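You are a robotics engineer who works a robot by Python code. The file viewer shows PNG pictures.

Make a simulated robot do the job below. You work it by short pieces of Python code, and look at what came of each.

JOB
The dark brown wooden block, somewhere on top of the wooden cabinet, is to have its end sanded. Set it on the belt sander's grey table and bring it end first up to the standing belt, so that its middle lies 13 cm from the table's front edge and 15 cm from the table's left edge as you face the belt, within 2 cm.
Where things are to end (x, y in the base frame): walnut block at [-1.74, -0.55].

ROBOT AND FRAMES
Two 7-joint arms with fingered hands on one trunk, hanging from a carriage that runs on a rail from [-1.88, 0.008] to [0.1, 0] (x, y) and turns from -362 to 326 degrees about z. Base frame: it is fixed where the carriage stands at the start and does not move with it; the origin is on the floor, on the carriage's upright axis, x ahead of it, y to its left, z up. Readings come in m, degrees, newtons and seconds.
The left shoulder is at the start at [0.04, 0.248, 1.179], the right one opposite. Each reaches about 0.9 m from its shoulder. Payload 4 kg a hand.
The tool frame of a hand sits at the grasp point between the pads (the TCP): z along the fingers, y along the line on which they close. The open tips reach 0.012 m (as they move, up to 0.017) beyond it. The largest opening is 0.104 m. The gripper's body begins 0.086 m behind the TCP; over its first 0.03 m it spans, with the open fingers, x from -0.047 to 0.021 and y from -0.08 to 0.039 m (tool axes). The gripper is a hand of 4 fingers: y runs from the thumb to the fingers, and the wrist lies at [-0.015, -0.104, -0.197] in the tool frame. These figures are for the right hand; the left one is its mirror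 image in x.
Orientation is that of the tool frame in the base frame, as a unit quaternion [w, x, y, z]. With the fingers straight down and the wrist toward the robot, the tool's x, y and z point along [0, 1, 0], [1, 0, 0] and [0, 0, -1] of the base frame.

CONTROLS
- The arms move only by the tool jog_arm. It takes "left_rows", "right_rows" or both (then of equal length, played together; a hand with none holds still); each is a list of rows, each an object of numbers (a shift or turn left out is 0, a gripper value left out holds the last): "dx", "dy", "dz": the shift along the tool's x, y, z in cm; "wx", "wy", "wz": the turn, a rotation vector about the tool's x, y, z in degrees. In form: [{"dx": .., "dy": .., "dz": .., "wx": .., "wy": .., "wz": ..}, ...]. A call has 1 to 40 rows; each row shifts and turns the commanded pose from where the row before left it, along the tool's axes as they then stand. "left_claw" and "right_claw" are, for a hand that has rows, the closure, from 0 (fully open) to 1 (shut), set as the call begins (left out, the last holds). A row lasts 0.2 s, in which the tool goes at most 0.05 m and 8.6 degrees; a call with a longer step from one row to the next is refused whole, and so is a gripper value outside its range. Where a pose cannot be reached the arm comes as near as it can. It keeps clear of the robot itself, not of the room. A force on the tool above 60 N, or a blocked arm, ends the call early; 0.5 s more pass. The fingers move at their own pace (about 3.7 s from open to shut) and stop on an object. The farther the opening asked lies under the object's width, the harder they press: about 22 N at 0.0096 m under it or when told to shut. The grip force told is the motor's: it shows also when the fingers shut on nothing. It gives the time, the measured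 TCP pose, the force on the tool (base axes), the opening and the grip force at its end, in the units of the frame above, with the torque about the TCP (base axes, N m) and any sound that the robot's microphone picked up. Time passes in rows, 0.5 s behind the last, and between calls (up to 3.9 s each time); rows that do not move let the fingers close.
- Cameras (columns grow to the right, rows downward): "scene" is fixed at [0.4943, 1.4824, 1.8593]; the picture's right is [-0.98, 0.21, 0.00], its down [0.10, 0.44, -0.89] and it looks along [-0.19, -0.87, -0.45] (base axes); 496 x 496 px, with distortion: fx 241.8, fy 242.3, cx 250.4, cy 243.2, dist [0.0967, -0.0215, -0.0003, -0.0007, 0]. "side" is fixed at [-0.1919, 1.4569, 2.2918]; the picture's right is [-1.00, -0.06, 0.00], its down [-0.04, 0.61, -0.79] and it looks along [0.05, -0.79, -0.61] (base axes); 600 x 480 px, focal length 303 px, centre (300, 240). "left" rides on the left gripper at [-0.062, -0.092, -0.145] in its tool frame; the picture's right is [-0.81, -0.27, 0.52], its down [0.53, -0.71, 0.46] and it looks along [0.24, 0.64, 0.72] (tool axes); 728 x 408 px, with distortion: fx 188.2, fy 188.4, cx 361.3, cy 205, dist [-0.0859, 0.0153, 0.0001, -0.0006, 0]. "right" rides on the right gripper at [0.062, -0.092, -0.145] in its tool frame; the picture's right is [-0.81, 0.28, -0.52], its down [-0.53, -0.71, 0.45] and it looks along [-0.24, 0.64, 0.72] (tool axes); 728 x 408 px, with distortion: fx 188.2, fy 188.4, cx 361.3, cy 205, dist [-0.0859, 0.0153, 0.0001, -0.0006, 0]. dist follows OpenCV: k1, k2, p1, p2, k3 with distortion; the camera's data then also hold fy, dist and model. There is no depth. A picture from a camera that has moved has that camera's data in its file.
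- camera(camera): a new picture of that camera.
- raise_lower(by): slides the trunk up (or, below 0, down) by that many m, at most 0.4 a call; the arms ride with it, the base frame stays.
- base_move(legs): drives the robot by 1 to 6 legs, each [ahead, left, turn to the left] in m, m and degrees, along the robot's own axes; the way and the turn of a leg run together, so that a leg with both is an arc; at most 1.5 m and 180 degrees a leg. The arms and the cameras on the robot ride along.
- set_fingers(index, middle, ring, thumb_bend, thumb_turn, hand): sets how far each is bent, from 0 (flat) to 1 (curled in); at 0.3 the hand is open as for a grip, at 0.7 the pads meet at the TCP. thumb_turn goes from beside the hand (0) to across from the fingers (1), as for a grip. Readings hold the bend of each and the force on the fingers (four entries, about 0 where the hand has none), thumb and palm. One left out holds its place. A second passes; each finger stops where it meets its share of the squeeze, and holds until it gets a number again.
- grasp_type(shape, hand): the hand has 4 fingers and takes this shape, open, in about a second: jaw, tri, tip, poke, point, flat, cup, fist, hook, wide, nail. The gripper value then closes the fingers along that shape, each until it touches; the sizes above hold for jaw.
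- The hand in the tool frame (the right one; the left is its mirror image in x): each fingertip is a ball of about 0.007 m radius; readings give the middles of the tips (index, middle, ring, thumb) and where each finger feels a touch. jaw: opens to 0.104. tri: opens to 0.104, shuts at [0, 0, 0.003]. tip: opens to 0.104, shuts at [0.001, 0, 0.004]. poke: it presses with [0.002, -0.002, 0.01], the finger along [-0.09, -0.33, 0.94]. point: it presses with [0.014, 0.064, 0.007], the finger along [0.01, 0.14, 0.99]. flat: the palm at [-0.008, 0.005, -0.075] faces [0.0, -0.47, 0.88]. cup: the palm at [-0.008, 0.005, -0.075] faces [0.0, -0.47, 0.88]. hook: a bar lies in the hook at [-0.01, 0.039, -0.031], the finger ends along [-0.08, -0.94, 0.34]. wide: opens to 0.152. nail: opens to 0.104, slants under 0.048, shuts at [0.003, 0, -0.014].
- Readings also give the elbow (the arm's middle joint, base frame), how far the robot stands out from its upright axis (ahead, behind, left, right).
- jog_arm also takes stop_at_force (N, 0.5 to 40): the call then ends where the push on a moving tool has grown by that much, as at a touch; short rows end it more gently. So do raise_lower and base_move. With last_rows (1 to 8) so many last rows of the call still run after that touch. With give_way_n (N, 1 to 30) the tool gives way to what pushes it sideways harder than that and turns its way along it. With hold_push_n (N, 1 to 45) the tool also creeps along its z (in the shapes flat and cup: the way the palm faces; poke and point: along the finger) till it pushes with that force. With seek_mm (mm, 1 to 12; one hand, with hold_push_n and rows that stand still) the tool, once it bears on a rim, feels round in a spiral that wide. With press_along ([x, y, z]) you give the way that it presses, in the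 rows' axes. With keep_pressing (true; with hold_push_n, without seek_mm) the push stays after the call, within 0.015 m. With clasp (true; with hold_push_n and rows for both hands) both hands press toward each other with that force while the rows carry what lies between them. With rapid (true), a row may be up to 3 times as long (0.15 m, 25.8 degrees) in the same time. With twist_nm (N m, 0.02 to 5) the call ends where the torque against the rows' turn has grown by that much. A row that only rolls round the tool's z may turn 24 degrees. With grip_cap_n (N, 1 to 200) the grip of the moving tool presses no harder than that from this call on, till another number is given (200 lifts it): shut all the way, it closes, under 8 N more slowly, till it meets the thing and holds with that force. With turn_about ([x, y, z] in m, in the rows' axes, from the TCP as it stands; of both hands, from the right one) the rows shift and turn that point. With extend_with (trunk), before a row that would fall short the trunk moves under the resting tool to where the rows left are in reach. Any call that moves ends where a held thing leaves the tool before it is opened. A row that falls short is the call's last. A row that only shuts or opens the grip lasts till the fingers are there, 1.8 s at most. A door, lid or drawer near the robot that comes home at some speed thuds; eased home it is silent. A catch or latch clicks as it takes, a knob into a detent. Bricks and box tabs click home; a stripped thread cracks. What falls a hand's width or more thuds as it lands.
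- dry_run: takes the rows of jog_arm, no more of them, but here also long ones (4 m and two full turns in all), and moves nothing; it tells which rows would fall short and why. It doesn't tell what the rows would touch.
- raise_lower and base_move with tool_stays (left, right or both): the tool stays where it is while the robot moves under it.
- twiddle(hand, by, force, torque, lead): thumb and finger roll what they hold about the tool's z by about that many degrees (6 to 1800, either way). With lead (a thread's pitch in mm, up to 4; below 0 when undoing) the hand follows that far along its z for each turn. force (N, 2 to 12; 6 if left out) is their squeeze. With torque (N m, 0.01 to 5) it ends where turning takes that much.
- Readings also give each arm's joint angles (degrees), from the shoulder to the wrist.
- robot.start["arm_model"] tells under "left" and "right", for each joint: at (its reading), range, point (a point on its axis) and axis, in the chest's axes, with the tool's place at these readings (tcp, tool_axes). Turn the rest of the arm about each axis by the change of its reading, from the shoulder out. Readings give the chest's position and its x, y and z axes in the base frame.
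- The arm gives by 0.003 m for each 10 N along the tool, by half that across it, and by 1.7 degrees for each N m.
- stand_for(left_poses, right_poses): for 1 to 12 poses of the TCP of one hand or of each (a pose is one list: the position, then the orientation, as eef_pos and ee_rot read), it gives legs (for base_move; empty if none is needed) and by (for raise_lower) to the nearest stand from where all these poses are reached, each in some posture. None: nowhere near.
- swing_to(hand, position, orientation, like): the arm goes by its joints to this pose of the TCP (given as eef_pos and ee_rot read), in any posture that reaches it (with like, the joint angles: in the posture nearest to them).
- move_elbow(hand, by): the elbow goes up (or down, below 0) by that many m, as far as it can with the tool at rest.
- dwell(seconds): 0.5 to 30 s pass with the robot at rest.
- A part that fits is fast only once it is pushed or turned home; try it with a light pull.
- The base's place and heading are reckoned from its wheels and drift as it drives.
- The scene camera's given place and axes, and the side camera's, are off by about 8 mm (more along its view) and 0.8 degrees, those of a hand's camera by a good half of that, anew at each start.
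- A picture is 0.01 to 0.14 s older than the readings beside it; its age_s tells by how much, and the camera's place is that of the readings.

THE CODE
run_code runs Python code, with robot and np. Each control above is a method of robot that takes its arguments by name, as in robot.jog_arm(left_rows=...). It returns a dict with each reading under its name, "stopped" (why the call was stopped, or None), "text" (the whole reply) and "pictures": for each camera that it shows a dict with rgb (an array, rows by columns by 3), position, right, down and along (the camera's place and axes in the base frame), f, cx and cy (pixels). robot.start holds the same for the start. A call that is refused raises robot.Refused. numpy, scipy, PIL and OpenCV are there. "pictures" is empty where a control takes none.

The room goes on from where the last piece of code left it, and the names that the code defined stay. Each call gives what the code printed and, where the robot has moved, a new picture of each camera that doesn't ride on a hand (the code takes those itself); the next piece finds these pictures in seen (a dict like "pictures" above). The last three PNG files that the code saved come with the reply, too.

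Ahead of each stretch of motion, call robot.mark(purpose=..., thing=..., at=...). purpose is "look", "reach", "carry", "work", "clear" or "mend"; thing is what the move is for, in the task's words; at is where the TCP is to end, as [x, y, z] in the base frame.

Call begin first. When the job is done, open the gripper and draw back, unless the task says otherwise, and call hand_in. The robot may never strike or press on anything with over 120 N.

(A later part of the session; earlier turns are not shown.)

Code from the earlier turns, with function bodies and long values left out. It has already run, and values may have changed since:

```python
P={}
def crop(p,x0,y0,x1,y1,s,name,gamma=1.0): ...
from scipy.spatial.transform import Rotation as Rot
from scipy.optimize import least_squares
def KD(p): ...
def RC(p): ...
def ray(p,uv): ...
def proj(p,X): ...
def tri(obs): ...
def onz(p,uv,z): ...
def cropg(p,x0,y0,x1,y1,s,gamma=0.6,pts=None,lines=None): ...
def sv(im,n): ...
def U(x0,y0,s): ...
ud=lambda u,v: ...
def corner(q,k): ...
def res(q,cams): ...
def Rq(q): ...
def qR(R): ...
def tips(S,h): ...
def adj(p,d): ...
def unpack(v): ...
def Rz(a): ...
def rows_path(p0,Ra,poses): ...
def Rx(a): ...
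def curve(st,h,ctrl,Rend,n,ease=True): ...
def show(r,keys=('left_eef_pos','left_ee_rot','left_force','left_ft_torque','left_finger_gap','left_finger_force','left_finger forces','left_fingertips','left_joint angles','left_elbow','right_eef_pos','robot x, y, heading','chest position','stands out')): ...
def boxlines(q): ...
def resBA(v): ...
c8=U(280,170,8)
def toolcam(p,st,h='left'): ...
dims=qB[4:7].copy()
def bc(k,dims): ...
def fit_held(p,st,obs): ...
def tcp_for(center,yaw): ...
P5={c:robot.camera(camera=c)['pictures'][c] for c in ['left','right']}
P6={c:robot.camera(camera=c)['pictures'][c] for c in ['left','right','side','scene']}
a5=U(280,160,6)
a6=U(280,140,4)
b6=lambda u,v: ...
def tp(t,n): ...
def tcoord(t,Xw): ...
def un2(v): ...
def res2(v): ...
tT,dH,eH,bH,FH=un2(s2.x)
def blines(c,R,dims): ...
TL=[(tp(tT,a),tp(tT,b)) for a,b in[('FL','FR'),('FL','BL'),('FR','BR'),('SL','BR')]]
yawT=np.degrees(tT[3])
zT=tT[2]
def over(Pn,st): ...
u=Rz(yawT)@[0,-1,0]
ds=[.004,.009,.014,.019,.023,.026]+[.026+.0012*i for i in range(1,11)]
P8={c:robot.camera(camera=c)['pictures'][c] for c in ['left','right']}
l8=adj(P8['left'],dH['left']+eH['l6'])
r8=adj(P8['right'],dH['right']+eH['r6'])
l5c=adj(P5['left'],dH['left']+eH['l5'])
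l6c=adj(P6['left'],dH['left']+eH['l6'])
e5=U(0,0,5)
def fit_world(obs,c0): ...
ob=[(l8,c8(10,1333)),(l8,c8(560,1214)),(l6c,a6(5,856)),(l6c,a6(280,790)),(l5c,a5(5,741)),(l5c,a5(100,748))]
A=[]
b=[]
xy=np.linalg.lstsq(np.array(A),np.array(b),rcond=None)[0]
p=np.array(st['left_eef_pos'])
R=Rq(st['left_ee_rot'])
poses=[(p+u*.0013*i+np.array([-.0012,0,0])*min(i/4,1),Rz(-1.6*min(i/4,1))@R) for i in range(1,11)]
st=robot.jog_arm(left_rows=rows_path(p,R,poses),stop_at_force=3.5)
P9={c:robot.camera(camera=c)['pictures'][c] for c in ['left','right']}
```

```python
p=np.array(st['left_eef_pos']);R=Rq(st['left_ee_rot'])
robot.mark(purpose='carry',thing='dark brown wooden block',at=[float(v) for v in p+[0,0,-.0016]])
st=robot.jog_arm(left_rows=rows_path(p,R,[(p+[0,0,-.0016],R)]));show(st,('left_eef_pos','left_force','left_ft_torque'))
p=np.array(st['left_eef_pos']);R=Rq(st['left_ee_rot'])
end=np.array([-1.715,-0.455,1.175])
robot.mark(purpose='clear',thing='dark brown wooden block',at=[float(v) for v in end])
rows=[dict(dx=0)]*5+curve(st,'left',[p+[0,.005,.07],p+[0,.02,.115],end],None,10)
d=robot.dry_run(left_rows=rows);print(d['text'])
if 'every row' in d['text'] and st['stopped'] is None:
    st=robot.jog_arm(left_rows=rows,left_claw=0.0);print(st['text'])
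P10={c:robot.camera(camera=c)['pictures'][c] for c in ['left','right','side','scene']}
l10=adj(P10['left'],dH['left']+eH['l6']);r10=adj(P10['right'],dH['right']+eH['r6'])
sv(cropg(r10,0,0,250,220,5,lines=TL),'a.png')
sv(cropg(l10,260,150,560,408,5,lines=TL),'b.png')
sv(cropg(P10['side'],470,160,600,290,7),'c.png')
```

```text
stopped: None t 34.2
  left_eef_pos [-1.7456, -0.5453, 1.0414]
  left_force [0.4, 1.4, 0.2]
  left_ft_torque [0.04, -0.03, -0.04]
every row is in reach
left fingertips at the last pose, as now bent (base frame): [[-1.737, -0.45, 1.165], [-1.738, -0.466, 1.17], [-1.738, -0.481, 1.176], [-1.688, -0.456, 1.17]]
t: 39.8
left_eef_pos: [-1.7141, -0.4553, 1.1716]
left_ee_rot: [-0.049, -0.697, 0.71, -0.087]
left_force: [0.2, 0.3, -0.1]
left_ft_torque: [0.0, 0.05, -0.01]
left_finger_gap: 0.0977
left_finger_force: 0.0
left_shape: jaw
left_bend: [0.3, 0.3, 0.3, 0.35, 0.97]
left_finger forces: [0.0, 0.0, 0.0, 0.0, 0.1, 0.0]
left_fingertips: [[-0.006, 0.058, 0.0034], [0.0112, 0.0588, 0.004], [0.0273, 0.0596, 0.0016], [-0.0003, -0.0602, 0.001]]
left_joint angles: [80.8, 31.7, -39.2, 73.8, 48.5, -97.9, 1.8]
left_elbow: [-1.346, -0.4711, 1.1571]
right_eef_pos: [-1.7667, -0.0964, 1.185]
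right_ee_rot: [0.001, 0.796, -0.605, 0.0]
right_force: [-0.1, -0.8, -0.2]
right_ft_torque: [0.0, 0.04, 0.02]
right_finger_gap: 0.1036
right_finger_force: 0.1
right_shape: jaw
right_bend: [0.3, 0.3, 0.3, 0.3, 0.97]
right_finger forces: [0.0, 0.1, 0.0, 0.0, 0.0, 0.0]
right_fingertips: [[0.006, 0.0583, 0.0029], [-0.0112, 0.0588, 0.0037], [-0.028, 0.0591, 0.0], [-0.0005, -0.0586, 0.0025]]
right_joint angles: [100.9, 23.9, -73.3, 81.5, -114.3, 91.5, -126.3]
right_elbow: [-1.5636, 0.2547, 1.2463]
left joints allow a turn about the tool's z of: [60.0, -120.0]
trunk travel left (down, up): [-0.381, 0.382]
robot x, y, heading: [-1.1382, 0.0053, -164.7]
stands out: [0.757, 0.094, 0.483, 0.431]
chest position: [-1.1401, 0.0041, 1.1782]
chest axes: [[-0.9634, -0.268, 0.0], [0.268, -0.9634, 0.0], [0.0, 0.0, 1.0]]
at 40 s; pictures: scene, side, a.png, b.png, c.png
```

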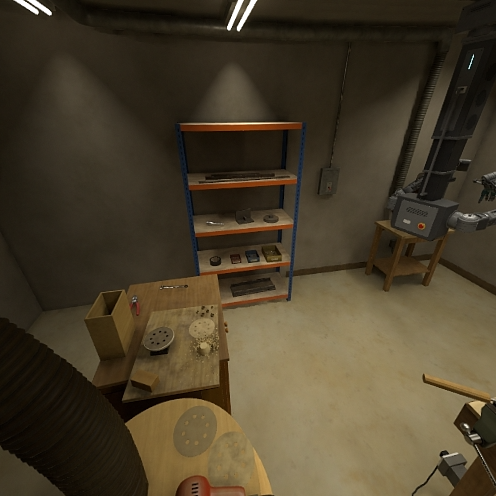

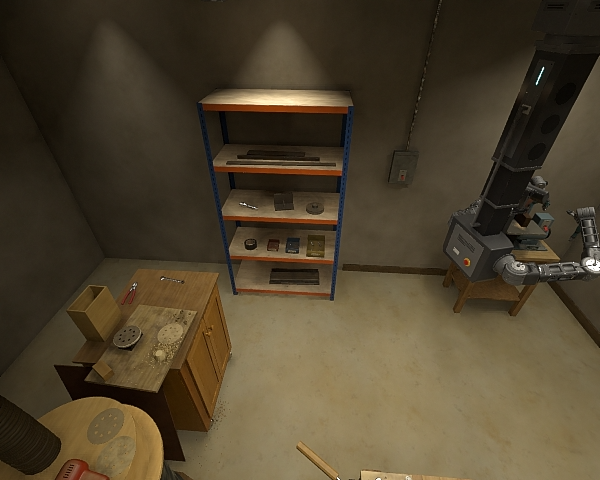

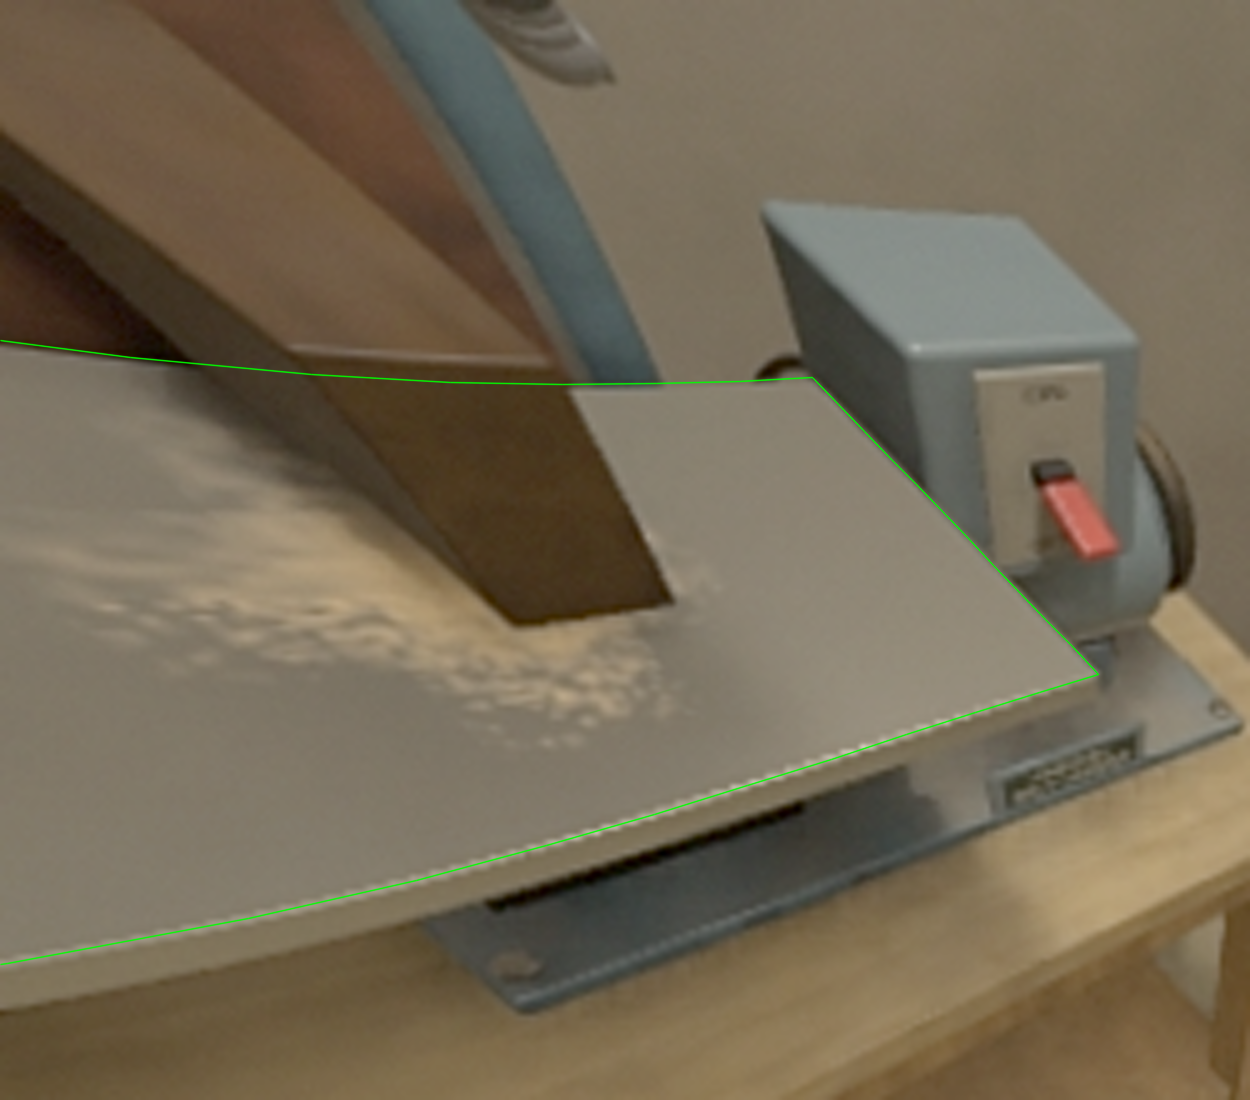

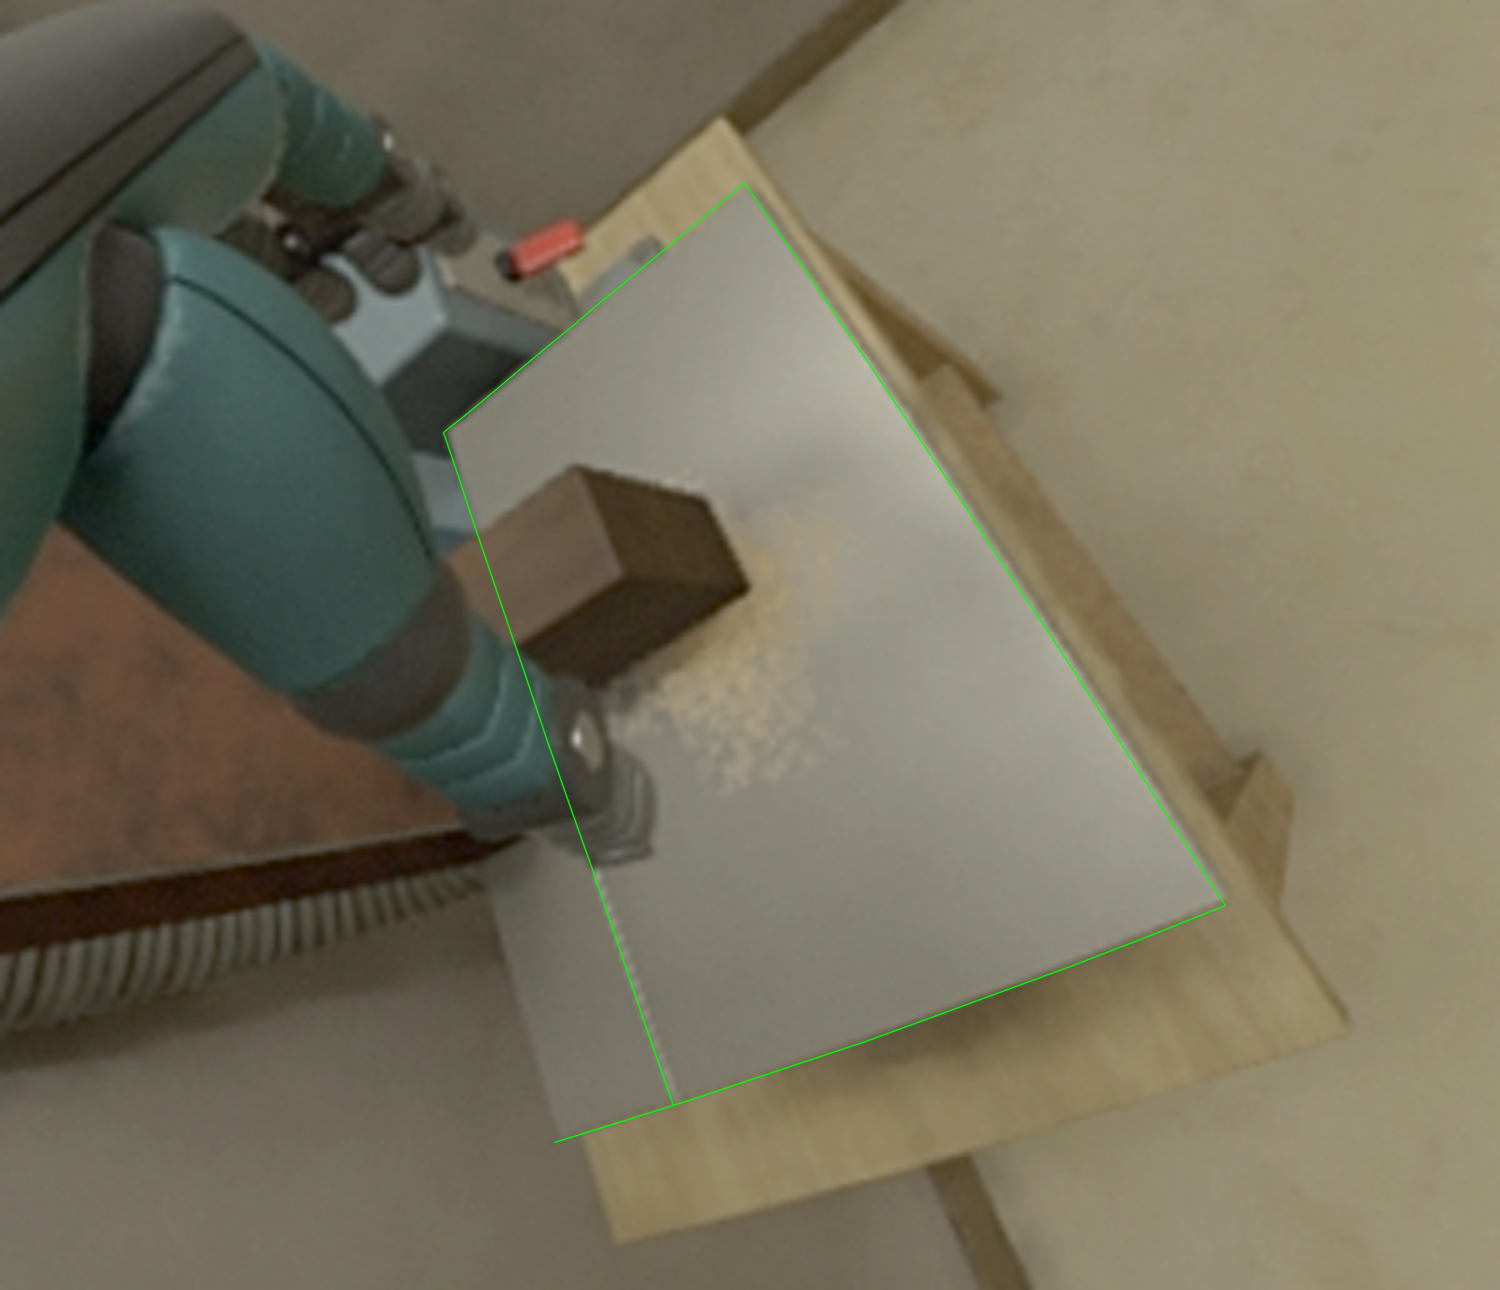

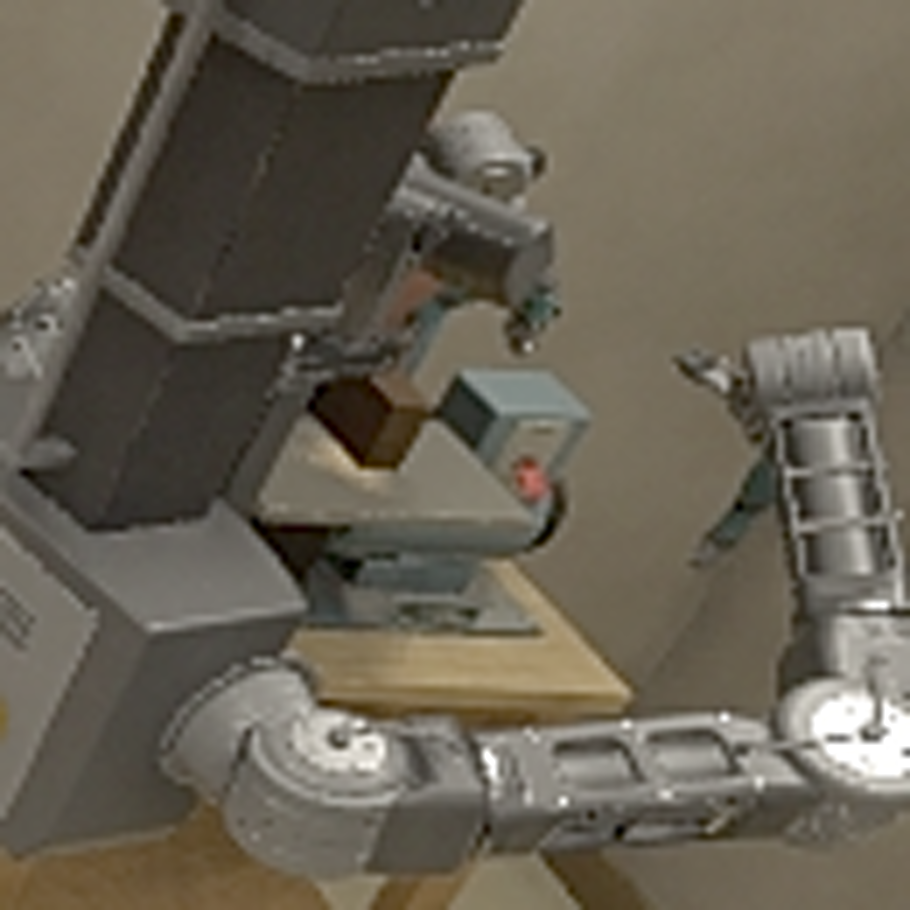

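```python
f5=U(260,150,5)
fl=onz(l10,f5(1228,902),zT);fr=onz(l10,f5(748,183),zT);a=onz(l10,f5(751,589),zT);b=onz(l10,f5(706,497),zT)
ex=(fr-fl)/np.linalg.norm(fr-fl);ey=np.array([-ex[1],ex[0],0]);m=(a+b)/2+ey*dims[1]/2
print('middle',m,'from left',(m-fl)@ex,'from front',(m-fl)@ey)
fit_world([(l10,(1,-1,1),f5(574,463),1),(l10,(-1,-1,1),f5(622,577),1),(l10,(1,-1,0),f5(706,497),1),(l10,(-1,-1,0),f5(751,589),1),
(r10,(-1,-1,0),e5(514,628),.5),(r10,(1,-1,0),e5(678,603),.5),(r10,(1,-1,1),e5(552,362),.5),(r10,(-1,-1,1),e5(285,349),.5)],[-1.74,-.55,1.024])
sv(np.hstack([cropg(P['side'],50,250,250,420,4),cropg(P10['side'],50,250,250,420,4)]),'a.png')
```

```text
middle [-1.7426 -0.5532  0.9821] from left 0.1501003759976052 from front 0.13267085928361275
centre [-1.7426 -0.5523  1.0253] on table [0.1505 0.1307 0.0431] rot [ 0.0287 -0.2651 -1.1065] 0.45704042244162224
(-1, 1, 0) [0.1324 0.1847 0.002 ]
(1, 1, 0) [0.1703 0.1842 0.0022]
(-1, 1, 1) [0.132  0.1847 0.0841]
(1, 1, 1) [0.1699 0.1842 0.0842]
(-1, -1, 0) [0.1311 0.0772 0.002 ]
(1, -1, 0) [0.169  0.0767 0.0022]
at 40 s; pictures: a.png
```

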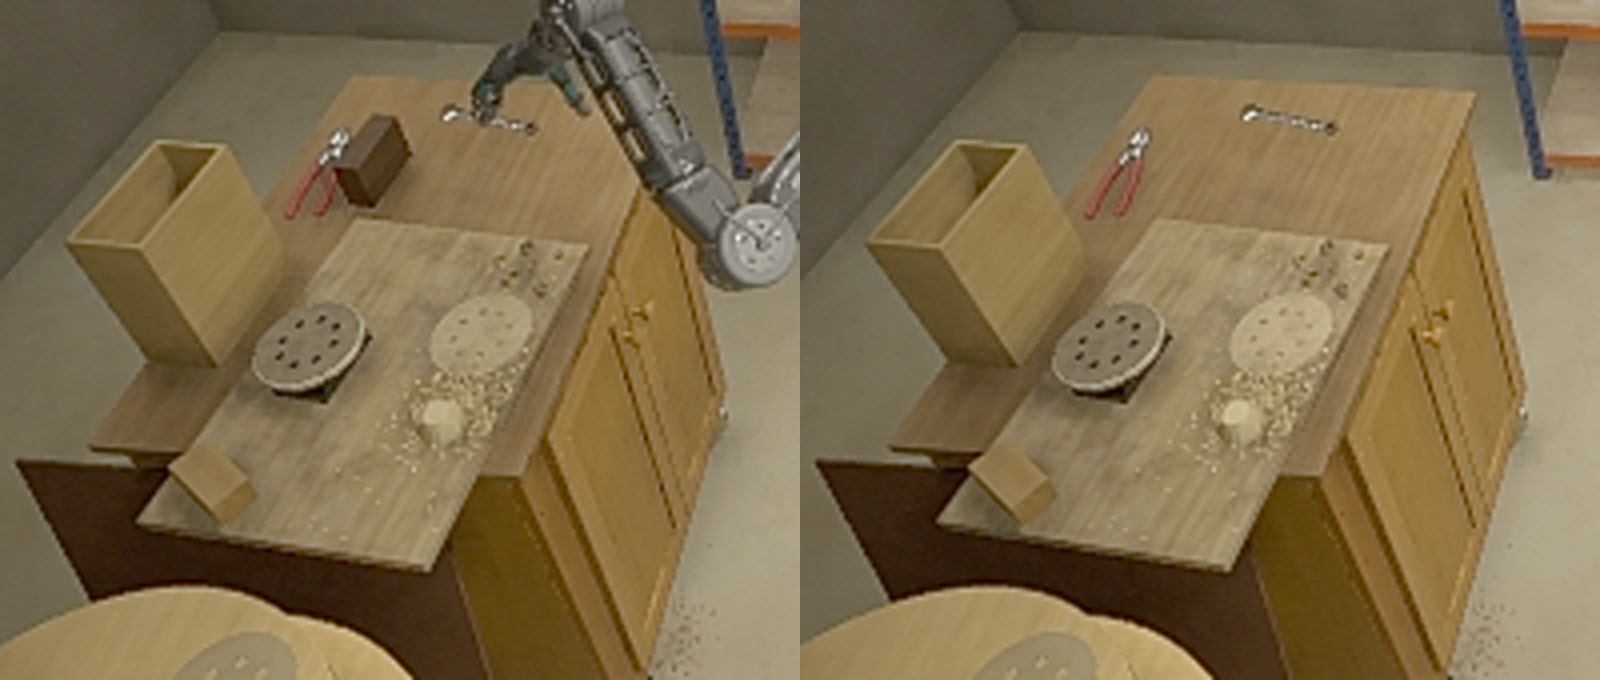

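Request:
hand_in()

```text
Handed in.
```

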